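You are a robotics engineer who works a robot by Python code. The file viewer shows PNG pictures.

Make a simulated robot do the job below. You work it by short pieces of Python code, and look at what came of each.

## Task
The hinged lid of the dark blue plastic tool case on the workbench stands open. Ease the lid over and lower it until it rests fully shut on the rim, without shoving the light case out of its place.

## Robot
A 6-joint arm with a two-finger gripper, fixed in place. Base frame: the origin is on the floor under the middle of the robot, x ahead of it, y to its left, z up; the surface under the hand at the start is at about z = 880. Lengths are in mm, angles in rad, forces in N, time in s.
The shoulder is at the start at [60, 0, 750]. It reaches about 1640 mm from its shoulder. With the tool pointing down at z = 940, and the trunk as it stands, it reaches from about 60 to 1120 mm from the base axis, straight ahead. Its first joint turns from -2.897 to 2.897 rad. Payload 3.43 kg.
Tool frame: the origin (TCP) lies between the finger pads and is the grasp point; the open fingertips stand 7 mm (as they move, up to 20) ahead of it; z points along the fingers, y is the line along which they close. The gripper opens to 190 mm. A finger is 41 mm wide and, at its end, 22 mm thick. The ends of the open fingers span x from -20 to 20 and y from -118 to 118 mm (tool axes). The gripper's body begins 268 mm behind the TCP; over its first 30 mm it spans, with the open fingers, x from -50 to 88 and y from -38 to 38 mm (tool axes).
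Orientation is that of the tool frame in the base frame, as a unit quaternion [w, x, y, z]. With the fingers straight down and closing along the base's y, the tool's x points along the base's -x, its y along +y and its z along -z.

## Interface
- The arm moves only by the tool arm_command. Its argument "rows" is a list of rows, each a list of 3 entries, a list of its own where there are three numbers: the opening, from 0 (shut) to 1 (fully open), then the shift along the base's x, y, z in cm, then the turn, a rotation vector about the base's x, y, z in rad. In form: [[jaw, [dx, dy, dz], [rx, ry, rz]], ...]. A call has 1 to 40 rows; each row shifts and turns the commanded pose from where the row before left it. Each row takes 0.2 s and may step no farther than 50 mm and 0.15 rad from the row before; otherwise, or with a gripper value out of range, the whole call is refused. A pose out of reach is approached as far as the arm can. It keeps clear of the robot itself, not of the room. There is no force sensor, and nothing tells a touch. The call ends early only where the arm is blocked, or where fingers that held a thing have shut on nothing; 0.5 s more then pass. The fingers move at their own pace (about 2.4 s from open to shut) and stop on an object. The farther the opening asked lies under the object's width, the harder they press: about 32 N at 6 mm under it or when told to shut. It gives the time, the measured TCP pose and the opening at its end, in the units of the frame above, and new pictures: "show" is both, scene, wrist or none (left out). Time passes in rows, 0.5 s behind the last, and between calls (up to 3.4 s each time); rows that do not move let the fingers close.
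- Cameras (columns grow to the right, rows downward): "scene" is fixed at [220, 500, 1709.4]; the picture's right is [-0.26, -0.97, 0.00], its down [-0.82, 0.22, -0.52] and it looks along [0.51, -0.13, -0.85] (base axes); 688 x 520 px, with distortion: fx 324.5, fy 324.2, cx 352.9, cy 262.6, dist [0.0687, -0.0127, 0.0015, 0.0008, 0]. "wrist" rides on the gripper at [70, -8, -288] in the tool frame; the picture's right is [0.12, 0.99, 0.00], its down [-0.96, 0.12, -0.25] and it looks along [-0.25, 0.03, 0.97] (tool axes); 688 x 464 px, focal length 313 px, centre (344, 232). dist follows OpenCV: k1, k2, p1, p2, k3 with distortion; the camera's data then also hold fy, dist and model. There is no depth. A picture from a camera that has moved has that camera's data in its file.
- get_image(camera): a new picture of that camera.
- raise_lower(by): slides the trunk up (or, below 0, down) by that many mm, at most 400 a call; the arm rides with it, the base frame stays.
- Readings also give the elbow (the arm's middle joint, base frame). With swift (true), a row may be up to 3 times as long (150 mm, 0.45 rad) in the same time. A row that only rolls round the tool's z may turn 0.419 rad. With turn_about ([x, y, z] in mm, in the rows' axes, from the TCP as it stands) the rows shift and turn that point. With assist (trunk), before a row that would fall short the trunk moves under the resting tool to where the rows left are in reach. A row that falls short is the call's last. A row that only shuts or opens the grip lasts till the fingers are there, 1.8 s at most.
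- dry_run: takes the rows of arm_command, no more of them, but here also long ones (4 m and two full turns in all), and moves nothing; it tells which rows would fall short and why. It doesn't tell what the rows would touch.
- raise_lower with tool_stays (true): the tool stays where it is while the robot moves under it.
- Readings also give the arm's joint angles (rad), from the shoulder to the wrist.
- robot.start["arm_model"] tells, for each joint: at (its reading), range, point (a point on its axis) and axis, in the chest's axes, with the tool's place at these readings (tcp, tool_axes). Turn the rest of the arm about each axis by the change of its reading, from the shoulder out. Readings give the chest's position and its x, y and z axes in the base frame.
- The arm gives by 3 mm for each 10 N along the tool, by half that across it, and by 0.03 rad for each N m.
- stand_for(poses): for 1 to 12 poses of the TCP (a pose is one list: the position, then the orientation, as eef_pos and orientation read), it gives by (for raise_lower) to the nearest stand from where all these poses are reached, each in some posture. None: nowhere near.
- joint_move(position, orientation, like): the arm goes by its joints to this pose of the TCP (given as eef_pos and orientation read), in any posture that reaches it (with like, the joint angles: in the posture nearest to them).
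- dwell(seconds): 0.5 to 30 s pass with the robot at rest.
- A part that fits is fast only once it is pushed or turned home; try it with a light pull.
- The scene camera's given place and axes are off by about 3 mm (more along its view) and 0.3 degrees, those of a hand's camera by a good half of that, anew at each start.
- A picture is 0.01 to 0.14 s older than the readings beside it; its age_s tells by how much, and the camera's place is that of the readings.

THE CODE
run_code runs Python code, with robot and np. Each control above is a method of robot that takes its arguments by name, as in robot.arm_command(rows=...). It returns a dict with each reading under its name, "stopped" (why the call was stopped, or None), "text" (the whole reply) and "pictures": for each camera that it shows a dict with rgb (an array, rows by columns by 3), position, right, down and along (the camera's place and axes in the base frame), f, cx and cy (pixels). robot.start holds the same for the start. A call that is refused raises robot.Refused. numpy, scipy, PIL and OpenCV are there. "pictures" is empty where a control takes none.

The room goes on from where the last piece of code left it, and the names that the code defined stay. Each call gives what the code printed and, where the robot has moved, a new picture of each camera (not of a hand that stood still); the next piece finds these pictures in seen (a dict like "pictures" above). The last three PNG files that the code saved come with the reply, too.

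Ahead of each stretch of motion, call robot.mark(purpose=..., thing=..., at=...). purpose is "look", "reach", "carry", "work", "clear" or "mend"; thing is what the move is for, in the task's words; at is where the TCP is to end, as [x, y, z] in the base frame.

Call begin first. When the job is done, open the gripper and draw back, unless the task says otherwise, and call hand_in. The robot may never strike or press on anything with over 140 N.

Request:
begin()

```text
The code runs in /workdir/runs/start0.
time_s: 0.0
eef_pos: [707.9, -25.6, 1229.4]
orientation: [-0.001, 0.0, 1.0, 0.0]
opening: 189.8
joint angles: [0.038, 0.185, 0.0, 1.065, 0.0, 1.892, -0.038]
elbow: [236.1, -5.9, 1438.5]
trunk travel left (down, up): [-125.0, 115.0]
chest position: [-0.1, -0.0, 751.0]
chest axes: [[1.0, 0.0, -0.0001], [0.0, 1.0, 0.0], [0.0001, 0.0, 1.0]]
at 0 s; pictures: scene, wrist
```

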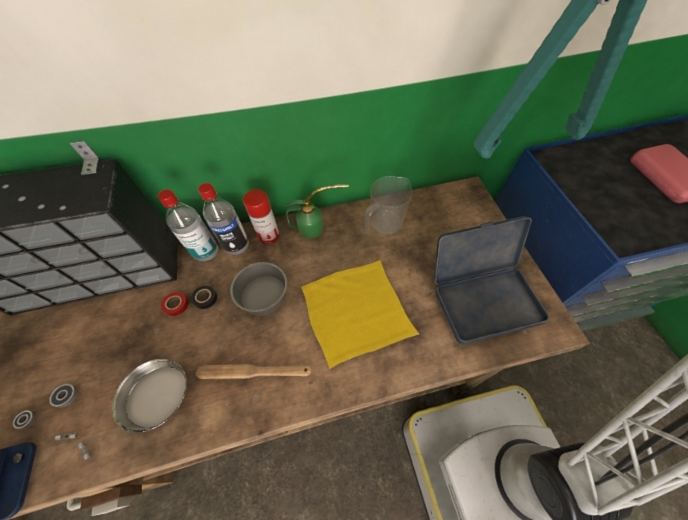

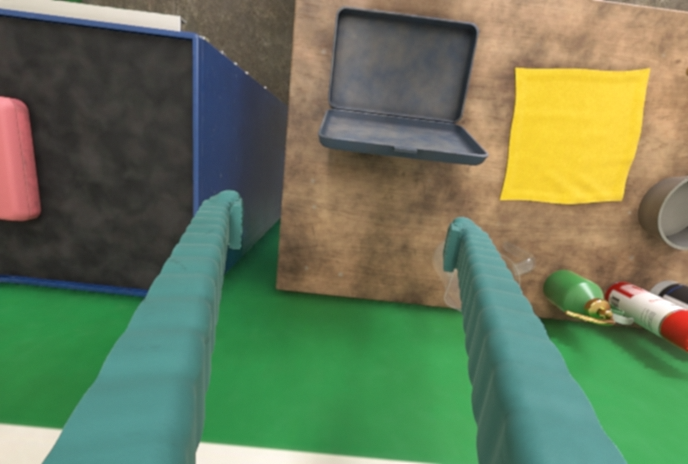

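```python
from PIL import Image
import cv2
S=robot.start
print(S.keys())
print(S['text'])
print(S['arm_model'])
for k,p in S['pictures'].items():
    print(k,{a:b for a,b in p.items() if a!='rgb'})
sc=S['pictures']['scene']; wr=S['pictures']['wrist']
def crop(p,box,s,name):
    im=Image.fromarray(p['rgb']).crop(box)
    im=im.resize((im.width*s,im.height*s),Image.BICUBIC); im.save(name)
crop(sc,(420,200,570,360),6,'a.png')
crop(wr,(305,0,505,180),5,'b.png')
```

```text
dict_keys(['stopped', 'text', 'time_s', 'eef_pos', 'orientation', 'opening', 'joint angles', 'elbow', 'trunk travel left (down, up)', 'chest position', 'chest axes', 'pictures', 'arm_model'])
time_s: 0.0
eef_pos: [707.9, -25.6, 1229.4]
orientation: [-0.001, 0.0, 1.0, 0.0]
opening: 189.8
joint angles: [0.038, 0.185, 0.0, 1.065, 0.0, 1.892, -0.038]
elbow: [236.1, -5.9, 1438.5]
trunk travel left (down, up): [-125.0, 115.0]
chest position: [-0.1, -0.0, 751.0]
chest axes: [[1.0, 0.0, -0.0001], [0.0, 1.0, 0.0], [0.0001, 0.0, 1.0]]
{'at': [0.0391, 0.18466, 0.0, 1.065, 0.0, 1.89211, -0.0391], 'range': [[-2.86234, 2.86234], [-1.46608, 2.05949], [0.0, 0.0], [0.03491, 2.56563], [-2.86234, 2.86234], [-2.00713, 2.00713], [-3.00197, 3.00197]], 'point': [[60.0, 0.0, -214.3], [60.0, 0.0, 0.1], [98.9, -1.6, 208.8], [236.5, -7.0, 686.9], [376.9, -12.4, 783.9], [707.3, -25.4, 893.9], [707.3, -25.4, 823.9]], 'axis': [[0.0001, 0.0, -1.0], [0.039, 0.9992, 0.0], [0.0, 0.0, 0.0], [0.039, 0.9992, 0.0], [0.9481, -0.037, 0.3158], [0.039, 0.9992, 0.0], [0.0, 0.0, -1.0]], 'slides': [False, False, False, False, False, False, False], 'tcp': [707.3, -25.4, 478.9], 'tool_axes': [[-1.0, 0.0, 0.0], [0.0, 1.0, 0.0], [0.0, 0.0, -1.0]]}
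scene {'position': array([ 220. ,  500. , 1709.4]), 'right': array([-0.256 , -0.9667,  0.    ]), 'down': array([-0.8232,  0.218 , -0.5242]), 'along': array([ 0.5067, -0.1342, -0.8516]), 'f': 324.5, 'cx': 352.9, 'cy': 262.6, 'fy': 324.2, 'dist': array([ 0.0687, -0.0127,  0.0015,  0.0008,  0.    ]), 'model': 'radial', 'age_s': 0.107}
wrist {'position': array([ 636.5,  -33.6, 1517.5]), 'right': array([-1.189e-01,  9.929e-01,  8.000e-04]), 'down': array([0.9619, 0.1151, 0.2478]), 'along': array([ 0.2459,  0.0302, -0.9688]), 'f': 313.4, 'cx': 344.0, 'cy': 232.0, 'age_s': 0.119}
at 0 s; pictures: a.png, b.png
```

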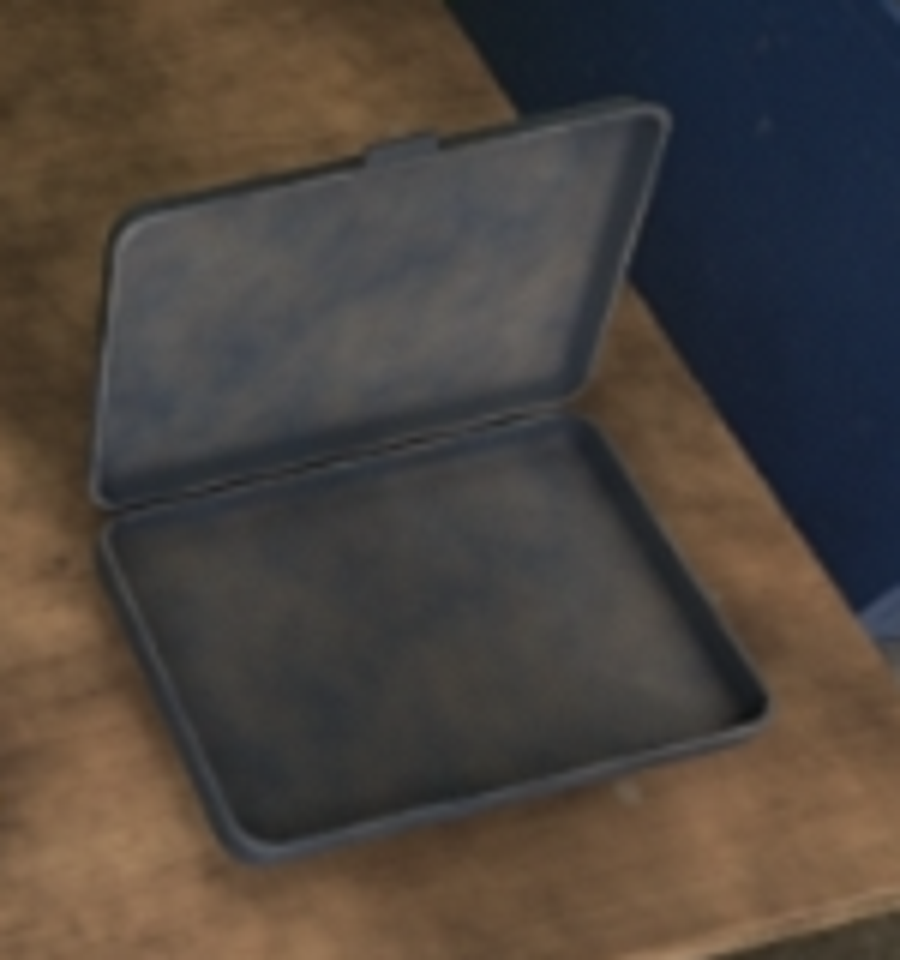

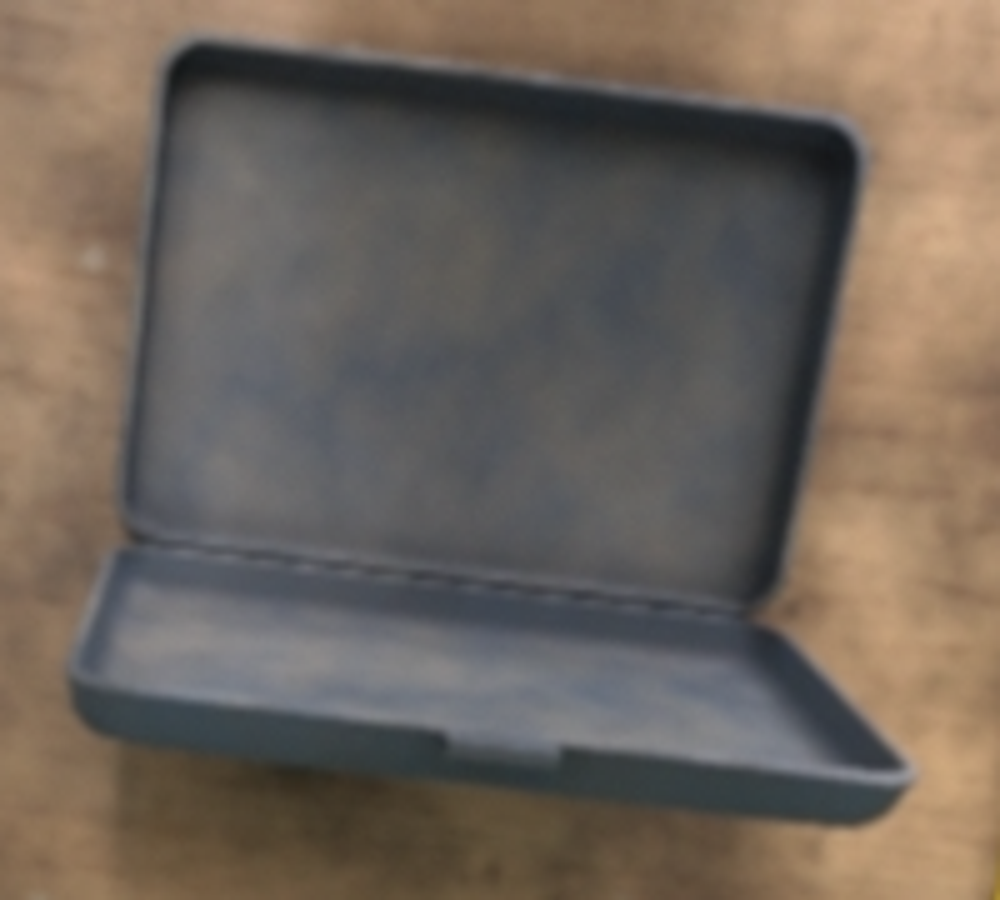

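```python
def ray(p,u,v):
    if 'dist' in p:
        K=np.array([[p['f'],0,p['cx']],[0,p.get('fy',p['f']),p['cy']],[0,0,1]])
        x,y=cv2.undistortPoints(np.array([[[u,v]]],float),K,np.array(p['dist']))[0,0]
    else:
        x,y=(u-p['cx'])/p['f'],(v-p['cy'])/p['f']
    d=x*p['right']+y*p['down']+p['along']
    return np.array(p['position']),d/np.linalg.norm(d)
def proj(p,P):
    P=np.atleast_2d(P)-p['position']
    c=np.stack([P@p['right'],P@p['down'],P@p['along']],1)
    K=np.array([[p['f'],0,p['cx']],[0,p.get('fy',p['f']),p['cy']],[0,0,1]])
    return cv2.projectPoints(c,np.zeros(3),np.zeros(3),K,np.array(p.get('dist',np.zeros(5)),float))[0][:,0]
def tri(rs):
    A=sum(np.eye(3)-np.outer(d,d) for o,d in rs); b=sum((np.eye(3)-np.outer(d,d))@o for o,d in rs)
    P=np.linalg.solve(A,b)
    return P,[np.linalg.norm(np.cross(P-o,d)) for o,d in rs]
def s_(u,v): return ray(sc,420+(u+.5)/6-.5,200+(v+.5)/6-.5)
def w_(u,v): return ray(wr,305+(u+.5)/5-.5,(v+.5)/5-.5)
pts={'front -y':((778,718),(168,35)),'front +y':((240,860),(868,122)),'hinge -y':((580,405),(122,540)),'hinge +y':((97,518),(775,615)),'top -y':((675,100),(65,680)),'top +y':((115,222),(920,783)),'tab -y':((437,137),(447,752)),'tab +y':((367,152),(557,765)),'spot':((628,792),(350,47))}
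for k,(a,b) in pts.items():
    P,e=tri([s_(*a),w_(*b)]); print(k,P.round(1),np.round(e,1))
for k,(a,b) in {'cloth1':((418,334),(515,68)),'cloth2':((330,366),(650,69)),'cloth3':((380,262),(501,199)),'cloth4':((302,287),(622,201)),'corner':((479,177),(277,290))}.items():
    P,e=tri([ray(sc,*a),ray(wr,*b)]); print(k,P.round(1),np.round(e,1))
crop(sc,(344,0,688,260),3,'a.png')
crop(wr,(0,0,688,464),2,'b.png')
```

```text
front -y [402.6 -69.9 908.5] [2. 2.]
front +y [399.8 173.5 905.1] [3.7 3.7]
hinge -y [563.1 -68.8 909.5] [1.1 1.1]
hinge +y [561.5 172.2 912.1] [2.2 2.2]
top -y [ 620.3  -71.2 1064.3] [1.4 1.4]
top +y [ 621.   173.2 1061.1] [3.7 3.7]
tab -y [ 625.9   35.3 1068.8] [0.2 0.2]
tab +y [ 625.8   66.2 1069.1] [0.3 0.3]
spot [391.7  -6.4 887.4] [3.6 3.6]
cloth1 [453.  261.4 887.3] [2. 2.]
cloth2 [428.8 500.5 896.5] [2.8 2.8]
cloth3 [690.1 292.3 888.4] [0.2 0.2]
cloth4 [664.5 530.9 894. ] [0.6 0.6]
corner [ 940.4 -144.9  887. ] [3.2 3.2]
at 0 s; pictures: a.png, b.png
```

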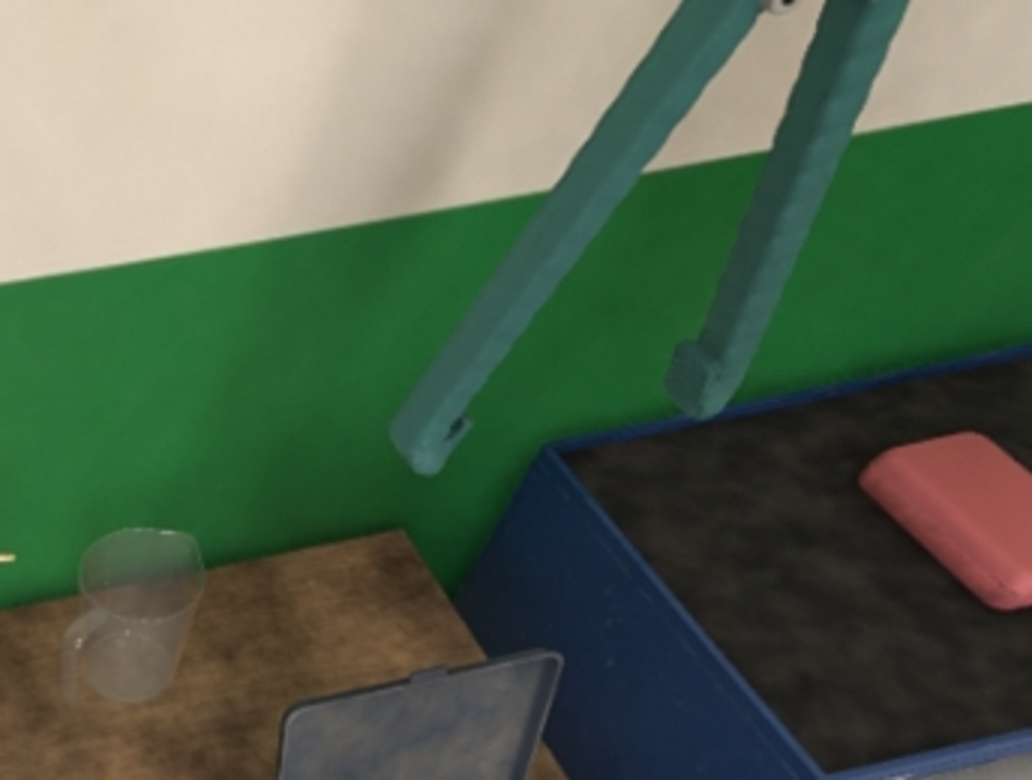

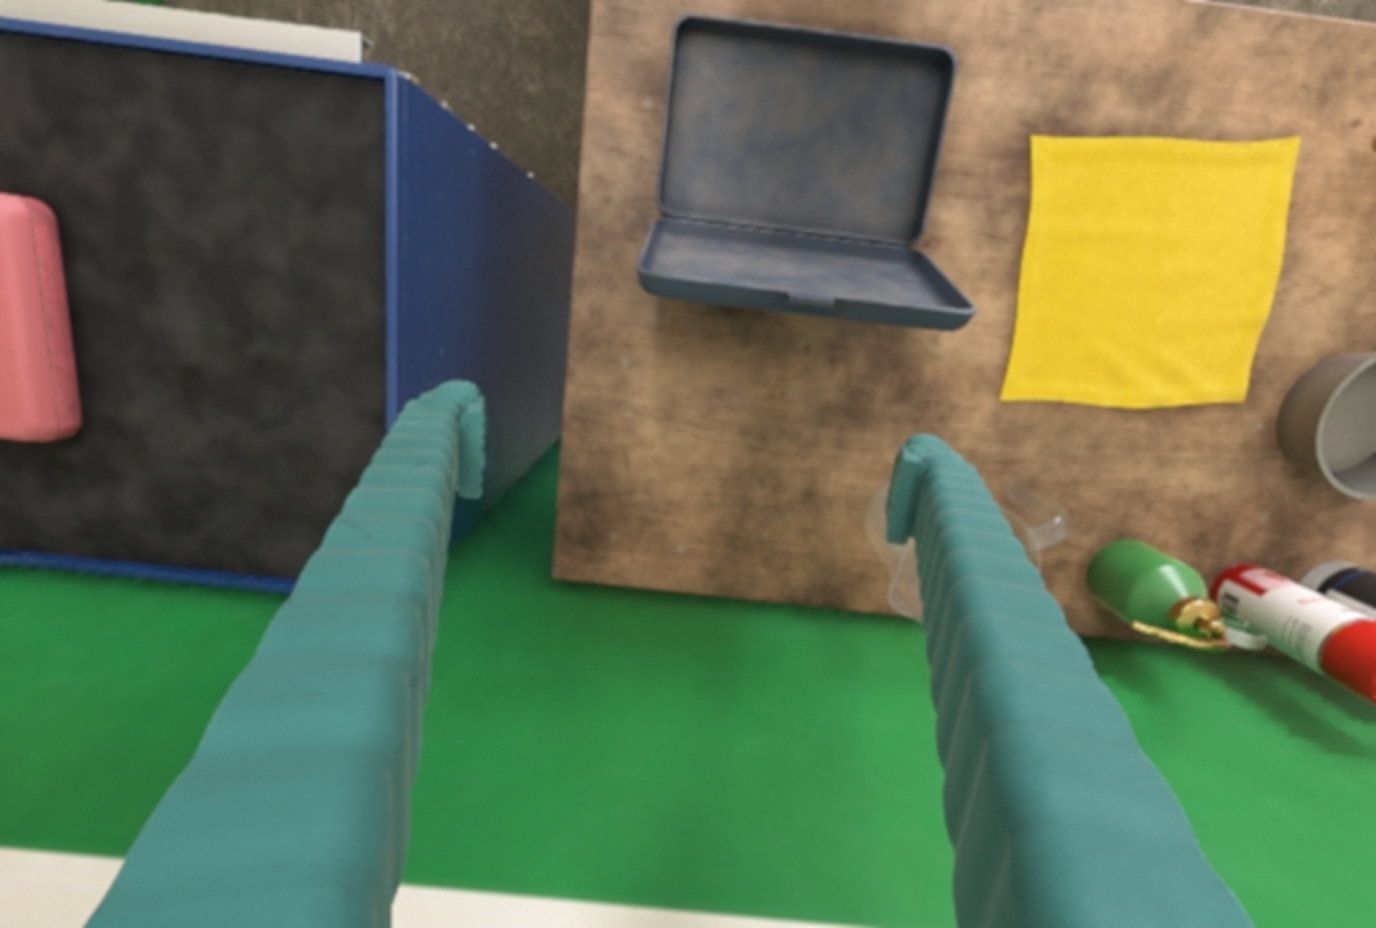

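```python
def avg(cam,n=6):
    ps=[robot.get_image(camera=cam)['pictures'][cam] for _ in range(n)]
    p=dict(ps[-1]); p['rgb']=np.mean([q['rgb'].astype(float) for q in ps],0).round().astype(np.uint8); return p
sc0=avg('scene'); wr0=avg('wrist')
def crop(p,box,s,name,g=1.0,lines=None):
    a=(255*(p['rgb']/255.)**g).astype(np.uint8)
    im=Image.fromarray(a).crop(box)
    im=np.array(im.resize((im.width*s,im.height*s),Image.LANCZOS))
    for L,c in (lines or []):
        uv=(proj(p,np.array(L,float))+.5-np.array(box[:2]))*s-.5
        cv2.polylines(im,[np.round(uv*16).astype(np.int32)],False,c,1,cv2.LINE_AA,4)
    Image.fromarray(im).save(name)
crop(sc0,(460,60,620,170),7,'a.png',0.7)
crop(wr0,(170,170,540,310),4,'b.png')
crop(sc0,(425,205,560,350),8,'c.png',0.6)
```

```text
at 0 s; pictures: a.png, b.png, c.png
```

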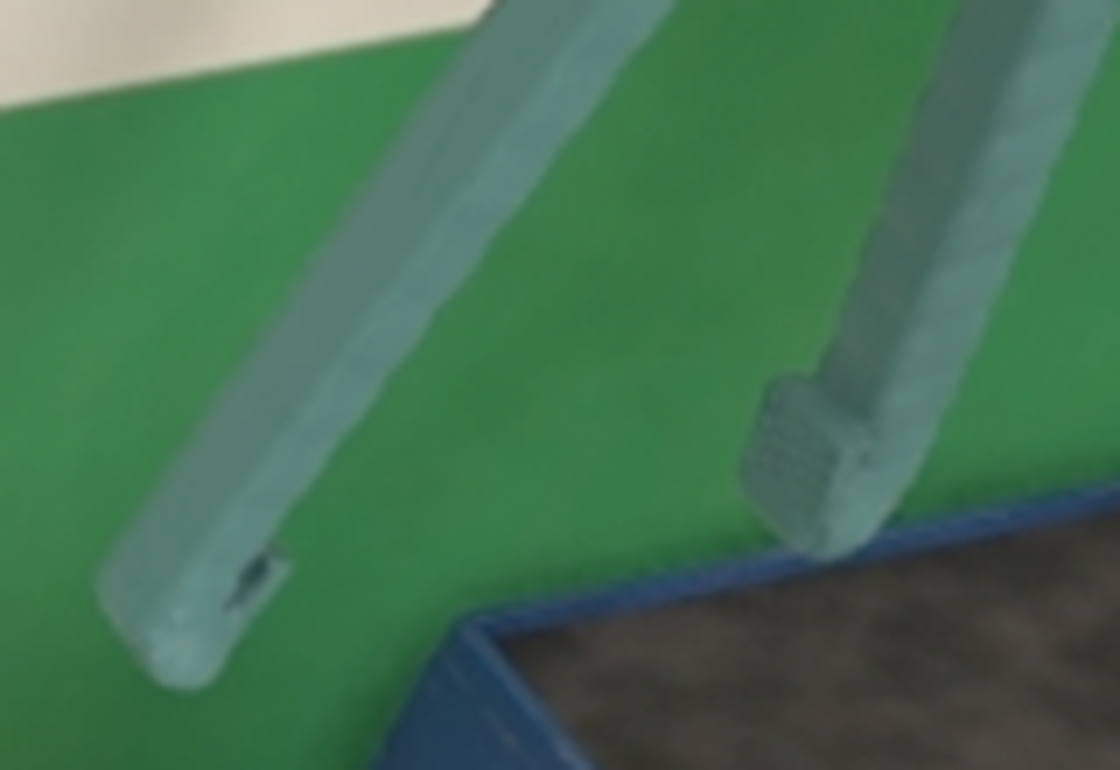

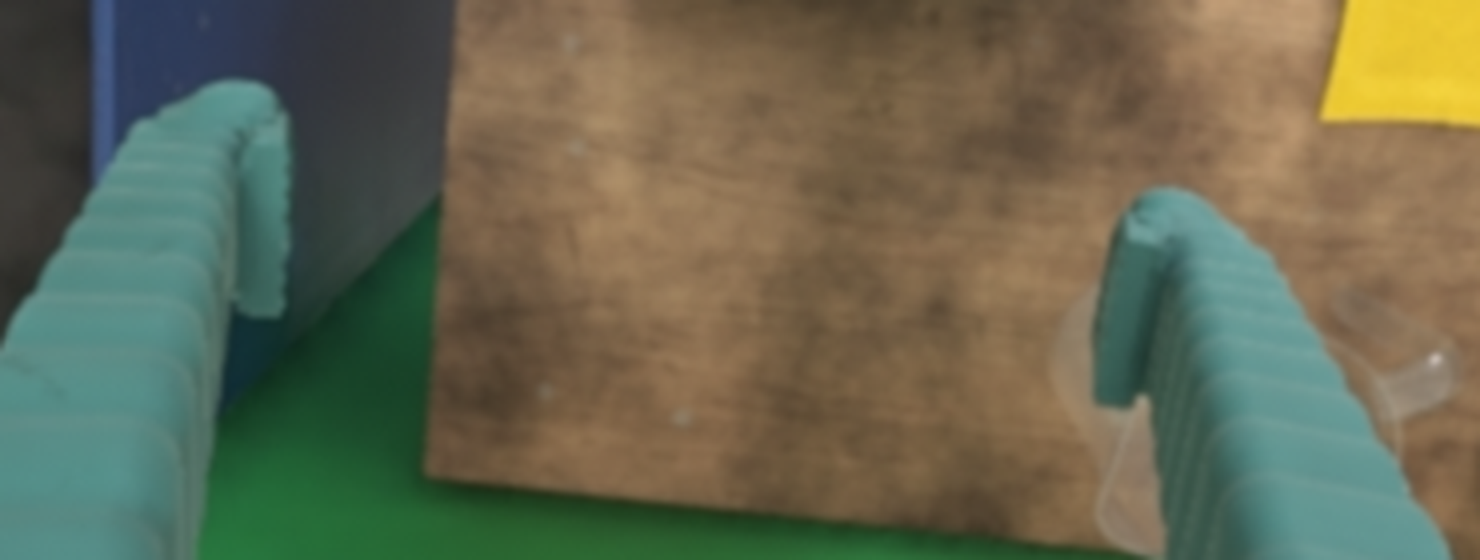

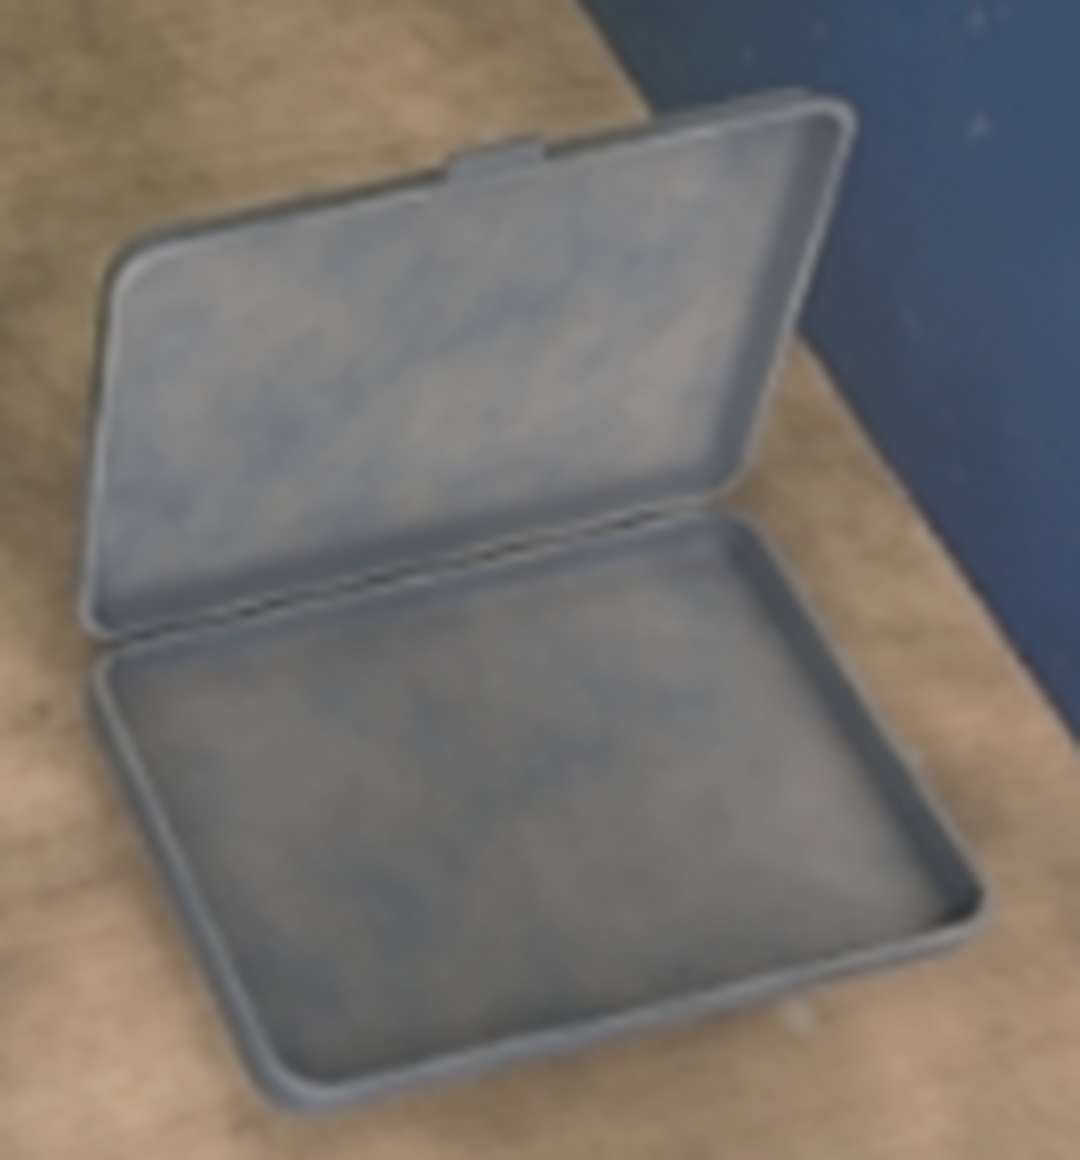

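```python
from scipy.spatial.transform import Rotation as Rot
def Rq(q): return Rot.from_quat([q[1],q[2],q[3],q[0]]).as_matrix()
M=dict(hx=563.,hz=909.,yc=51.,W=243.,L=162.,T=22.,tab=8.,yaw=0.,H=24.)
def lidpt(M,th,r,n,y=0):
    # r along lid from hinge, n along the outer normal
    x=-r*np.cos(th)+n*np.sin(th); z=r*np.sin(th)+n*np.cos(th)
    c,s=np.cos(M['yaw']),np.sin(M['yaw'])
    return np.array([M['hx']+c*x-s*y,M['yc']+s*x+c*y,M['hz']+z])
def rr(M,th,n,rad=13,r0=1.5):
    out=[];W=M['W']/2;L=M['L']
    for (cr,cy,a0) in [(L-rad,W-rad,0),(r0+rad,W-rad,90),(r0+rad,-W+rad,180),(L-rad,-W+rad,270)]:
        for a in np.radians(np.linspace(a0,a0+90,6)):
            out.append(lidpt(M,th,cr+rad*np.cos(a),n,cy+rad*np.sin(a)))
    return out+[out[0]]
def model(M,th):
    th=np.radians(th);L=M['L']
    tab=[lidpt(M,th,r,0,y) for r,y in [(L,-15.5),(L+M['tab'],-15.5),(L+M['tab'],15.5),(L,15.5)]]
    return [(rr(M,0,0),(255,0,0)),(rr(M,0,-M['H']),(255,0,255)),(rr(M,th,0),(0,255,0)),(rr(M,th,M['T']),(0,255,255)),(tab,(255,255,0))]
def pads(pos,R,op,z0=-15,z1=7):
    out=[]
    for s in(-1,1):
        out.append(([pos+R@np.array([x,s*op/2,z]) for x,z in[(-20,z0),(20,z0),(20,z1),(-20,z1),(-20,z0)]],(255,128,0)))
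    return out
P0=np.array(S['eef_pos']);R0=Rq(S['orientation'])
crop(sc0,(425,205,560,350),7,'a.png',0.6,model(M,110.6))
crop(wr0,(200,0,510,290),4,'b.png',0.8,model(M,110.6)+pads(P0,R0,190))
crop(sc0,(460,60,620,170),7,'c.png',0.7,pads(P0,R0,190))
```

```text
at 0 s; pictures: a.png, b.png, c.png
```

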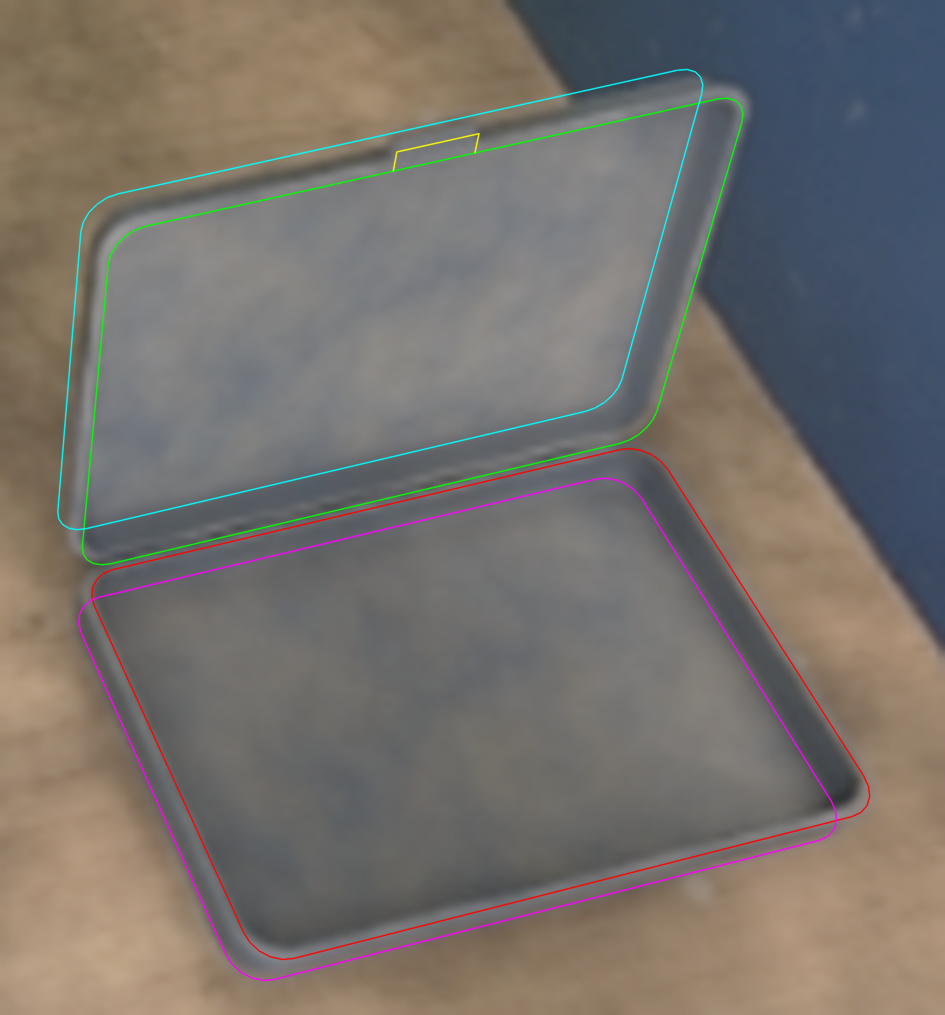

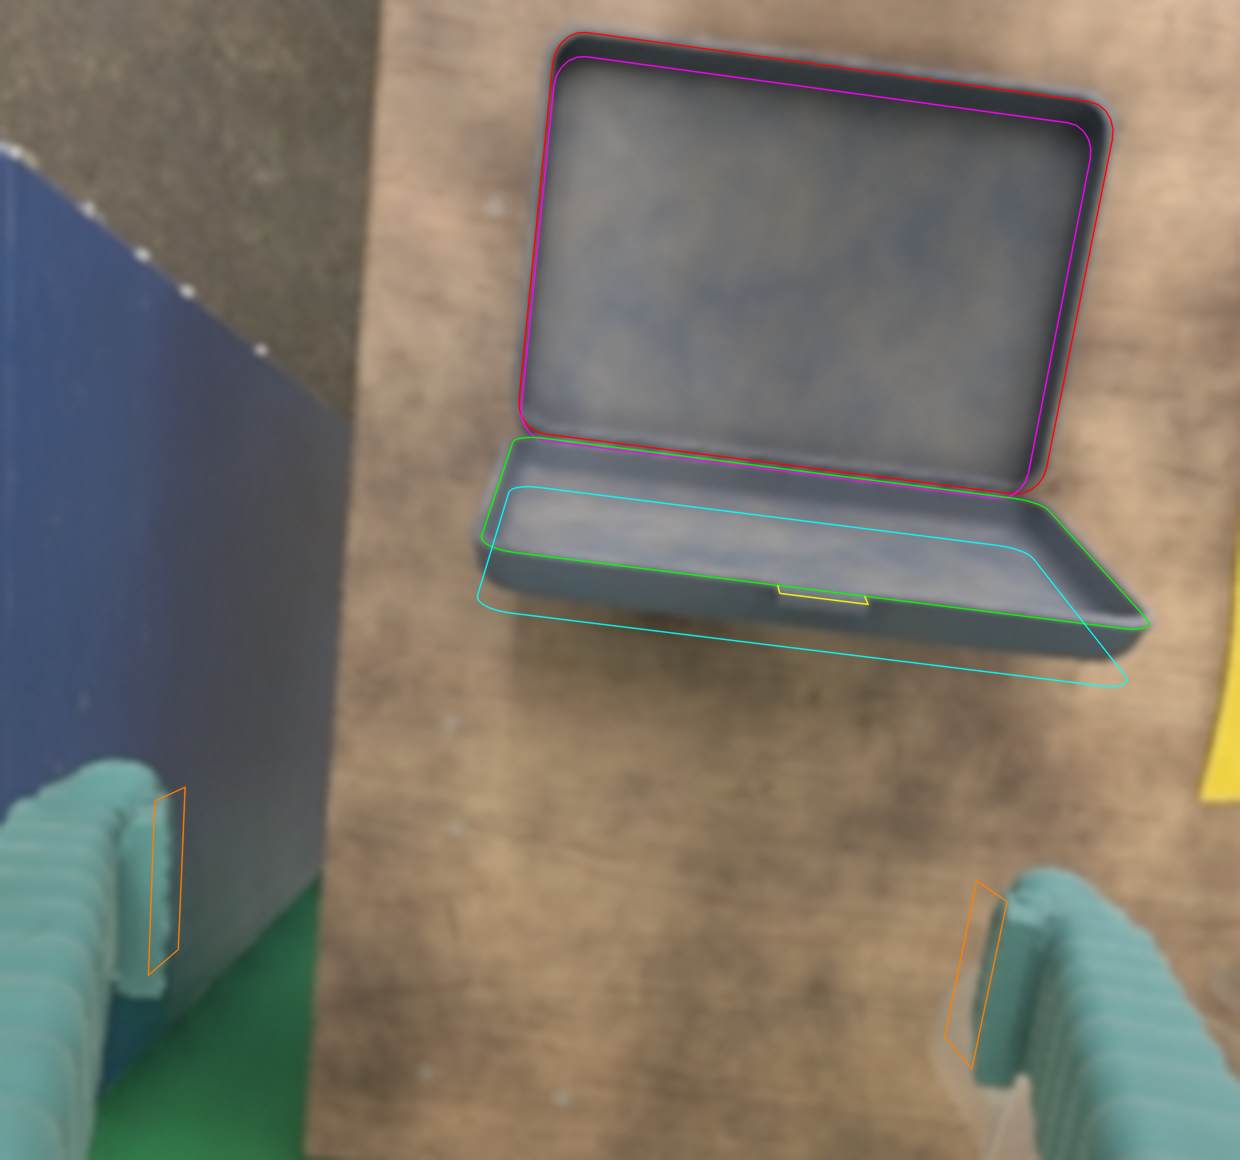

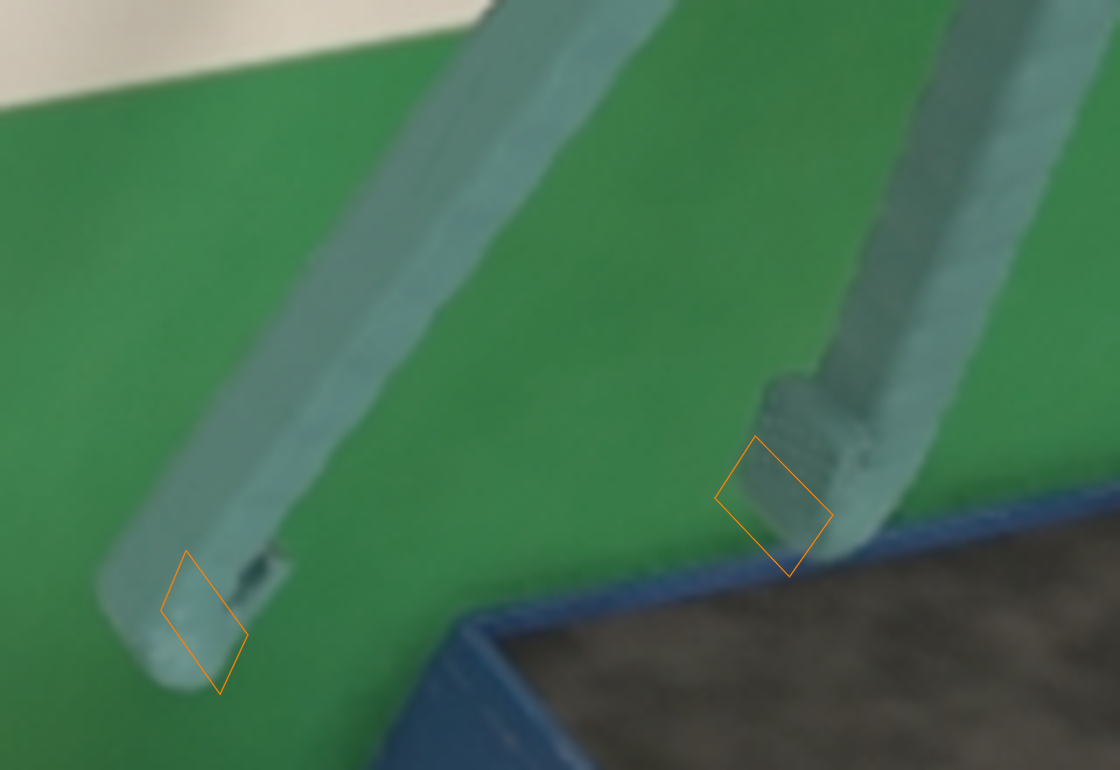

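```python
M.update(T=17.,L=163.)
Rdown=np.array([[-1,0,0],[0,1,0],[0,0,-1.]])
def Rtool(phi,yaw=0.):
    return Rot.from_euler('z',yaw).as_matrix()@Rot.from_euler('y',-np.radians(phi)).as_matrix()@Rot.from_euler('z',np.pi/2).as_matrix()@Rdown
print(Rtool(40).round(2))
def torows(p,R,way):
    rows=[]
    for (w,q,Q) in way:
        rows.append([float(w/190.),((q-p)/10).tolist(),Rot.from_matrix(Q@R.T).as_rotvec().tolist()]); p,R=q,Q
    return rows
th0=np.radians(110.6)
Rg=Rtool(-10)
Pg=lidpt(M,th0,M['L']+3,8.5)
Ppre=Pg-50*Rg[:,2]
print(Pg,Ppre)
way=[(30,Ppre,Rg),(30,Pg,Rg)]
for th,phi in[(90,3),(70,17),(50,30),(30,38),(15,40),(0,40)]:
    way.append((30,lidpt(M,np.radians(th),M['L']+3,8.5+(15 if th<20 else 0)),Rtool(phi)))
way.append((45,way[-1][1]-100*way[-1][2][:,2],way[-1][2]))
print(robot.dry_run(rows=torows(P0,R0,way))['text'])
```

```text
[[-0.   -0.77  0.64]
 [-1.    0.    0.  ]
 [-0.   -0.64 -0.77]]
[ 629.36221969   51.         1061.39522892] [ 638.04462857   51.         1110.63561657]
every row is in reach
at 0 s; pictures: scene, wrist
```

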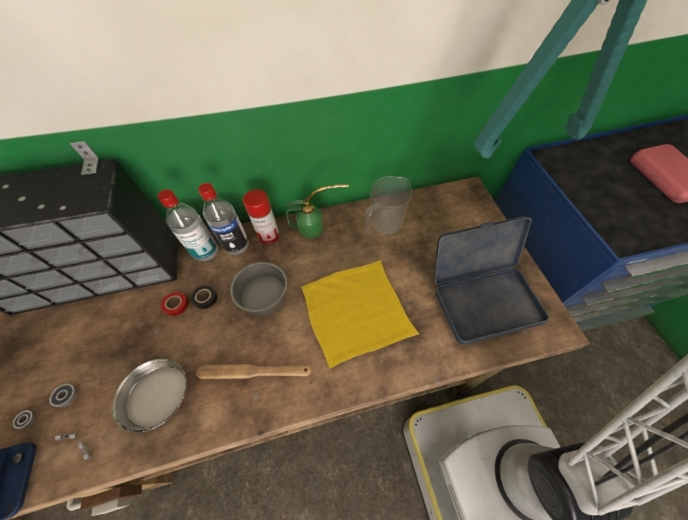

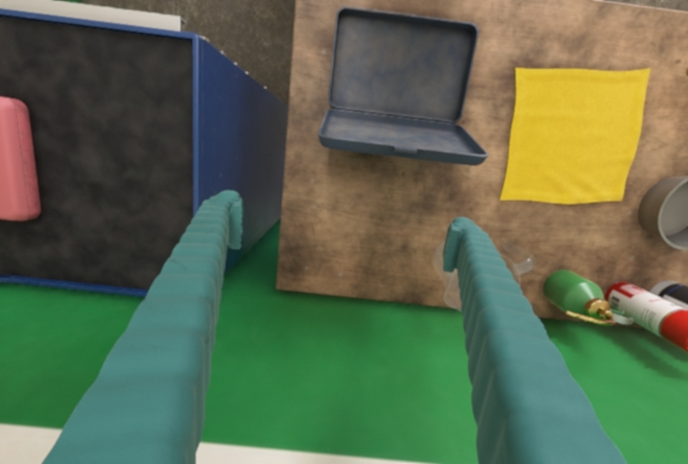

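```python
def ease(n,k=3):
    v=np.minimum(1,np.minimum(np.arange(1,n+1),np.arange(n,0,-1))/k); return np.cumsum(v)/v.sum()
def line(p,R,q,Q,n,w,k=3):
    rv=Rot.from_matrix(Q@R.T).as_rotvec()
    return [(w,p+(q-p)*s,Rot.from_rotvec(rv*s).as_matrix()@R) for s in ease(n,k)]
robot.mark(purpose='reach',thing='lid of the tool case',at=Pg.round(1).tolist())
r1=robot.arm_command(rows=torows(P0,R0,line(P0,R0,Ppre,Rg,14,28)))
print(r1['text'])
sc1=avg('scene'); wr1=avg('wrist')
P1=np.array(r1['eef_pos']);R1=Rq(r1['orientation'])
crop(sc1,(425,140,560,350),5,'a.png',0.6,model(M,110.6)+pads(P1,R1,r1['opening'],-20,20))
crop(wr1,(240,80,540,400),4,'b.png',0.8,model(M,110.6)+pads(P1,R1,r1['opening'],-20,20))
```

```text
time_s: 3.3
eef_pos: [638.0, 51.6, 1109.9]
orientation: [-0.062, -0.703, 0.706, 0.062]
opening: 28.1
joint angles: [-0.079, 0.136, 0.0, 1.384, 0.016, 1.798, -1.487]
elbow: [202.9, 12.5, 1443.7]
joints allow a turn about the tool's z of: [4.363, -1.396]
trunk travel left (down, up): [-125.0, 115.0]
chest position: [-0.1, -0.0, 751.0]
chest axes: [[1.0, 0.0, -0.0001], [0.0, 1.0, 0.0], [0.0001, 0.0, 1.0]]
at 3 s; pictures: scene, wrist, a.png, b.png
```

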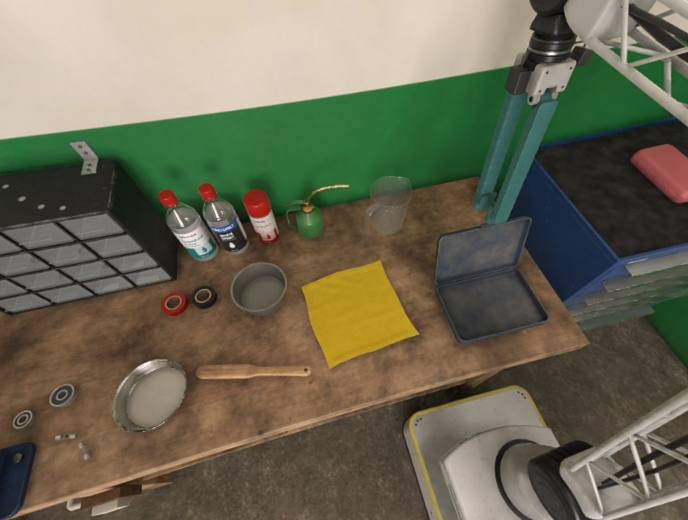

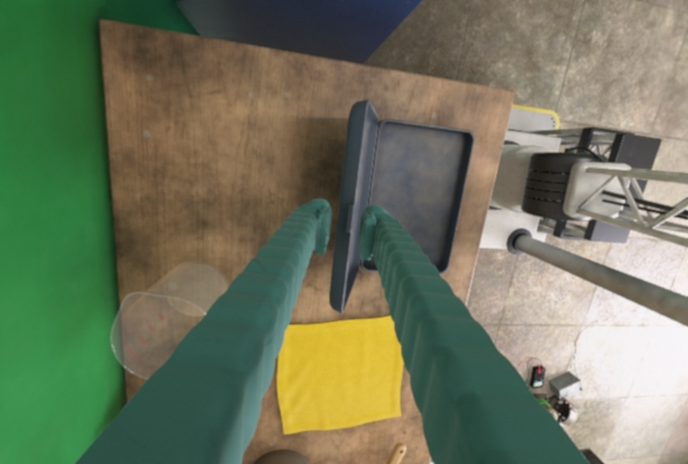

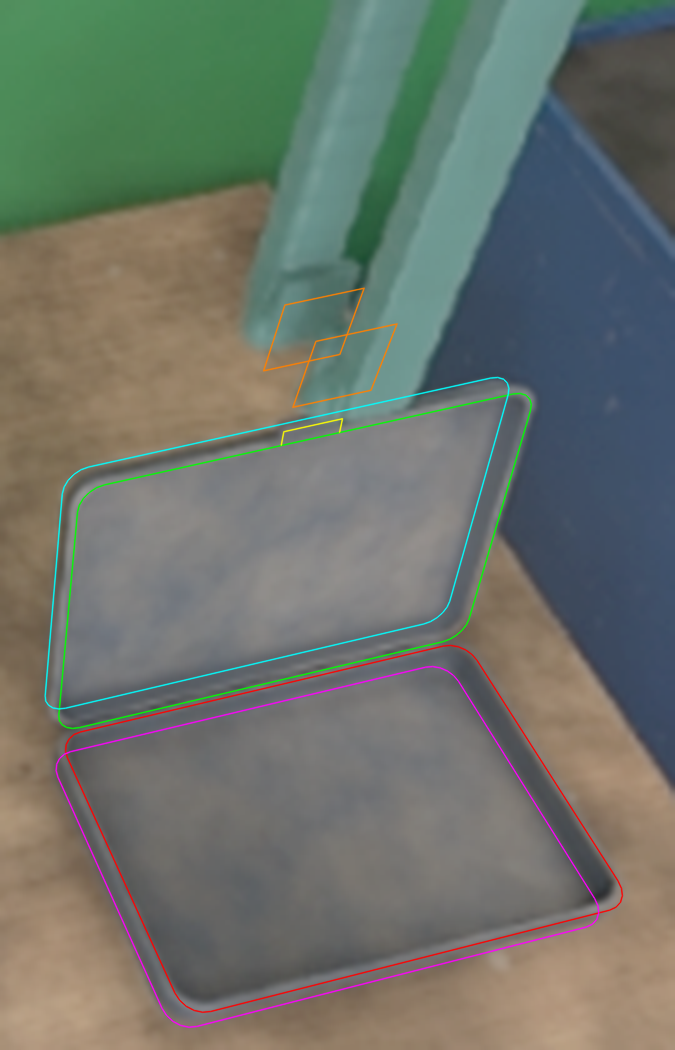

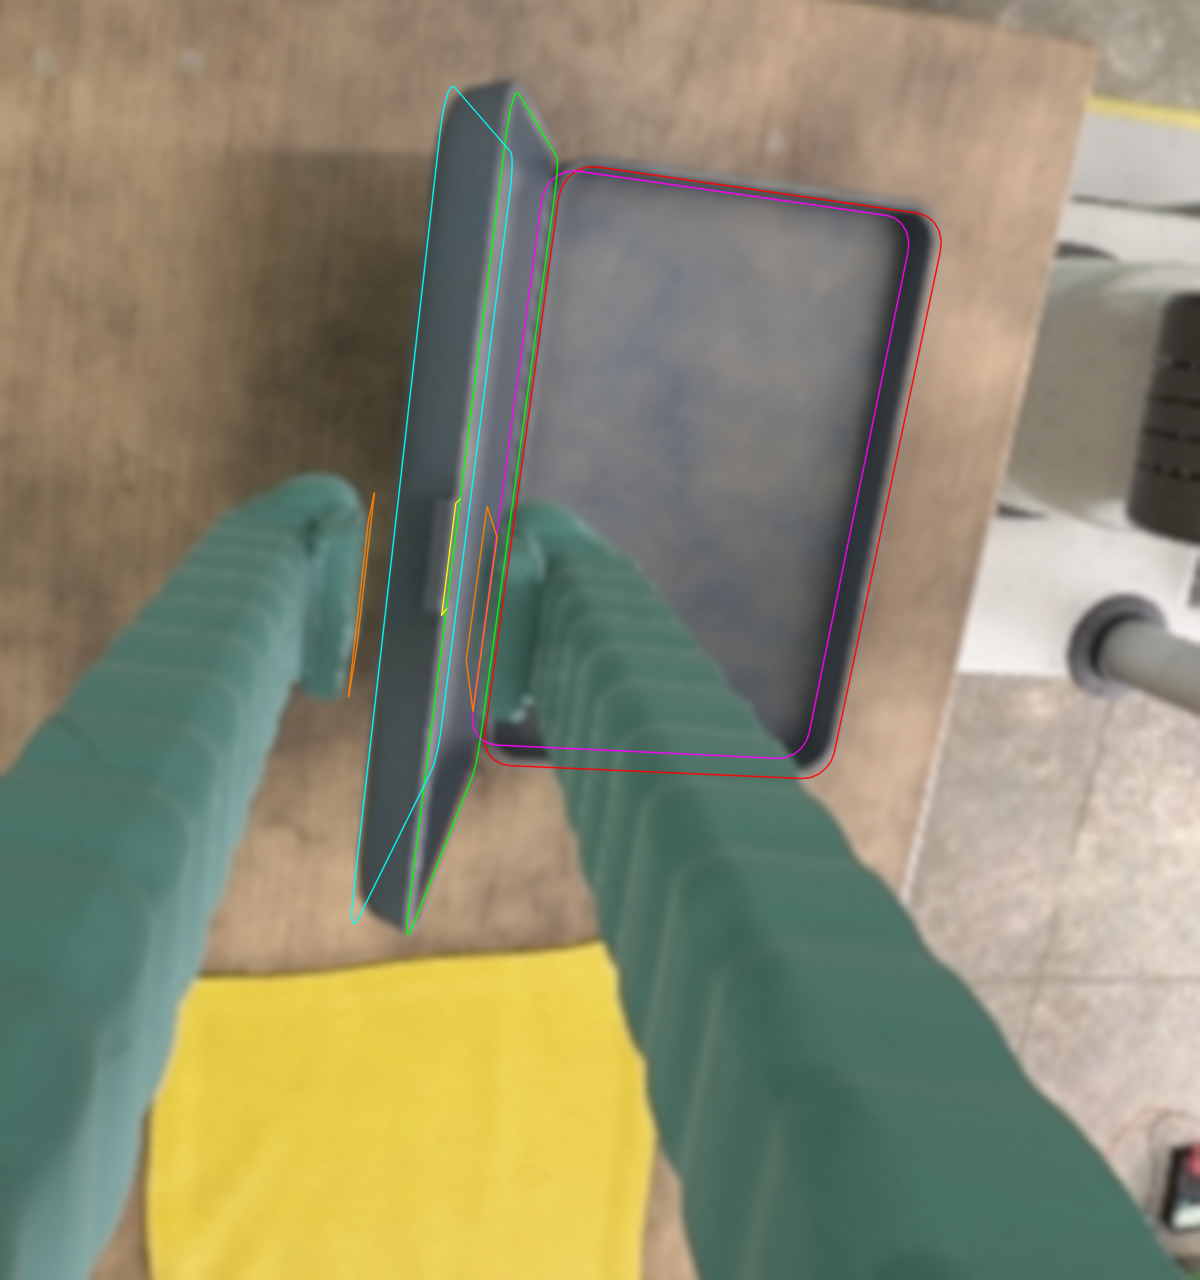

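```python
from scipy.ndimage import map_coordinates, gaussian_filter
from scipy.optimize import least_squares
xs=np.arange(300,960,1.);ys=np.arange(-170,560,1.)
def ortho(p,z):
    X,Y=np.meshgrid(xs,ys,indexing='ij')
    uv=proj(p,np.stack([X.ravel(),Y.ravel(),np.full(X.size,z)],1)).reshape(X.shape+(2,)).astype(np.float32)
    return cv2.remap(p['rgb'],uv[...,0],uv[...,1],cv2.INTER_CUBIC)
ZT=884.
o=[ortho(p,ZT) for p in(sc0,wr0,wr1)]
Image.fromarray(np.hstack(o)).save('a.png')
def hp(a):
    g=np.log(a.astype(np.float32).mean(2)+8); return (gaussian_filter(g,1.8)-gaussian_filter(g,9)).astype(np.float32)
def match(pa,pb,h=22,s=14,thr=0.72):
    oa,ob=ortho(pa,ZT),ortho(pb,ZT);A,B=hp(oa),hp(ob);out=[]
    ok=lambda o:(o[...,0].astype(int)>o[...,2]*1.25)&(o[...,0]>=o[...,1])
    ma,mb=ok(oa),ok(ob)
    for i in range(h+s,len(xs)-h-s,22):
        for j in range(h+s,len(ys)-h-s,22):
            sl=np.s_[i-h-6:i+h+7,j-h-6:j+h+7]
            if ma[sl].mean()<.995 or mb[sl].mean()<.995: continue
            c=cv2.matchTemplate(B[i-h-s:i+h+s+1,j-h-s:j+h+s+1],A[i-h:i+h+1,j-h:j+h+1],cv2.TM_CCOEFF_NORMED)
            a,b=np.unravel_index(c.argmax(),c.shape)
            if c[a,b]<thr or min(a,b)==0 or max(a,b)==2*s: continue
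            ca=2*c[a,b]-c[a-1,b]-c[a+1,b]; cb=2*c[a,b]-c[a,b-1]-c[a,b+1]
            if min(ca,cb)<0.008: continue
            da=(c[a+1,b]-c[a-1,b])/2/ca; db=(c[a,b+1]-c[a,b-1])/2/cb
            Pa=np.array([xs[i],ys[j],ZT]);Pb=Pa+[a+da-s,b+db-s,0]
            out.append((proj(pa,Pa)[0],proj(pb,Pb)[0],Pa,Pb-Pa,c[a,b]))
    return out
m01=match(wr0,wr1);ms0=match(sc0,wr0);ms1=match(sc0,wr1)
for m in(m01,ms0,ms1):
    print(len(m))
    for q in m[::max(1,len(m)//12)]: print('  ',q[2][:2],q[3][:2].round(1),round(float(q[4]),2))
print({k:v for k,v in wr1.items() if k!='rgb'})
```

```text
222
   [ 424. -112.] [ 3.1 -0.5] 0.75
   [490. 482.] [ 1.5 -2.4] 0.96
   [534. 438.] [ 1.3 -2. ] 0.99
   [578. 460.] [ 1.5 -2.4] 0.97
   [622. 460.] [ 1.2 -2.3] 0.99
   [688. -90.] [1.8 0.1] 0.99
   [732. -46.] [ 1.6 -0.1] 0.99
   [ 776. -112.] [1.5 0.4] 0.98
   [798.  -2.] [ 1.3 -0. ] 0.99
   [820. 108.] [ 1.1 -0.4] 0.99
   [864. -68.] [1.2 0.3] 0.99
   [886.  20.] [ 1.1 -0. ] 0.97
   [908. 108.] [ 0.5 -0.4] 0.97
253
   [380. 284.] [-2.6 -2. ] 0.77
   [402. 438.] [-5.8 -1.6] 0.99
   [468. 284.] [-6.7  2.7] 0.98
   [512. 394.] [-8.   1.9] 0.98
   [556. 460.] [-8.4  2.3] 0.96
   [622. 350.] [-8.   1.8] 0.93
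   [688. 174.] [-5.2 -0.7] 0.98
   [732. 460.] [-6.5 -0.4] 0.98
   [776.  42.] [-4.6 -0.3] 0.96
   [798.  42.] [-4.5 -0. ] 0.97
   [842. -90.] [-4.3 -0.1] 0.98
   [864. 108.] [-4.9  0. ] 0.92
   [908.  64.] [-5.7 -0. ] 0.94
155
   [ 380. -112.] [-0.2 -2.3] 0.93
   [512. 372.] [-6.4 -0.2] 0.96
   [534. 460.] [-6.8 -0.1] 0.94
   [578. 372.] [-6.5  0.3] 0.93
   [600. 438.] [-7.1  0.6] 0.92
   [644. 328.] [-6.4  1.7] 0.84
   [776. -24.] [-3.1 -0.4] 0.91
   [798. -46.] [-2.7 -0.4] 0.97
   [820. -90.] [-3. -0.] 0.97
   [ 842. -112.] [-2.8  0.1] 0.96
   [ 864. -112.] [-2.9  0.3] 0.98
   [ 886. -112.] [-3.2  0.6] 0.98
   [ 908. -112.] [-3.5  0.6] 0.96
{'position': array([ 697.2,  -18.1, 1391. ]), 'right': array([-0.9778, -0.1159,  0.1744]), 'down': array([-0.0671,  0.9622,  0.2637]), 'along': array([-0.1985,  0.2461, -0.9487]), 'f': 313.4, 'cx': 344.0, 'cy': 232.0, 'age_s': 0.099}
at 3 s; pictures: none, as the robot has not moved
```

```python
def adj(p,d):
    C=np.stack([p['right'],p['down'],p['along']],1)
    U,_,V=np.linalg.svd(C);C=U@V
    q=dict(p);q['position']=p['position']+C@d[:3]
    C=C@Rot.from_rotvec(np.radians(d[3:6])).as_matrix()
    q['right'],q['down'],q['along']=C.T; return q
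def onplane(p,uv,z):
    uv=np.array(uv,float).reshape(-1,1,2)
    K=np.array([[p['f'],0,p['cx']],[0,p.get('fy',p['f']),p['cy']],[0,0,1]])
    n=cv2.undistortPoints(uv,K,np.array(p.get('dist',np.zeros(5)),float))[:,0]
    d=n[:,:1]*p['right']+n[:,1:]*p['down']+p['along']
    return p['position']+d*((z-p['position'][2])/d[:,2])[:,None]
# mean profiles across the model's edges
def prof(p,A,B,rng=7):
    ts=np.linspace(0,1,40);uv=proj(p,A+np.outer(ts,B-A));t=uv[-1]-uv[0];t/=np.linalg.norm(t);n=np.array([-t[1],t[0]])
    s=np.arange(-rng,rng+.01,.1)
    g=uv[:,None]+s[None,:,None]*n
    v=np.stack([map_coordinates(p['rgb'][...,c].astype(float),[g[...,1],g[...,0]],order=3).mean(0) for c in range(3)],1)
    return s,v,uv[19:21].mean(0),n
def edge(M,name,th,t):
    L=M['L']-1.25;W=M['W']/2-1.25
    if name=='f': return lidpt(M,th,L,0,(2*t-1)*W)
    if name=='m': return lidpt(M,th,L*t,0,-W)
    if name=='p': return lidpt(M,th,L*t,0,W)
    if name=='h': return lidpt(M,th,0,0,(2*t-1)*W)
views=[sc0,wr0,wr1]
obs=[];canvas=np.full((8*130,6*200,3),255,np.uint8);k=0
for vi,p in enumerate(views):
    for lid in(0,1):
        for name in 'fmph':
            if name=='h' and lid: continue
            for (a,b) in[(.12,.35),(.65,.88)]:
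                s,v,c,n=prof(p,edge(M,name,th0*lid,a),edge(M,name,th0*lid,b))
                ox,oy=(k%6)*200,(k//6)*130
                for ch,col in enumerate([(255,0,0),(0,160,0),(0,0,255)]):
                    cv2.polylines(canvas,[np.stack([ox+100+s*13,oy+128-v[:,ch]*.6],1).astype(np.int32)],False,col,1,cv2.LINE_AA)
                cv2.line(canvas,(ox+100,oy+15),(ox+100,oy+128),(150,150,150))
                cv2.putText(canvas,f'{k} v{vi} l{lid} {name} {a}',(ox+5,oy+12),0,.45,(0,0,0))
                g=v[:,2]*(-1 if name=='h' else 1); d2=-gaussian_filter(g,4,order=2); d2[np.abs(s)>3.2]=-9; i=d2.argmax()
                cv2.circle(canvas,(int(ox+100+s[i]*13),int(oy+128-v[i,2]*.6)),3,(0,0,0))
                obs.append((k,vi,lid,name,(a+b)/2,c+s[i]*n,n));k+=1
Image.fromarray(canvas).save('a.png')
```

```text
at 3 s; pictures: a.png
```

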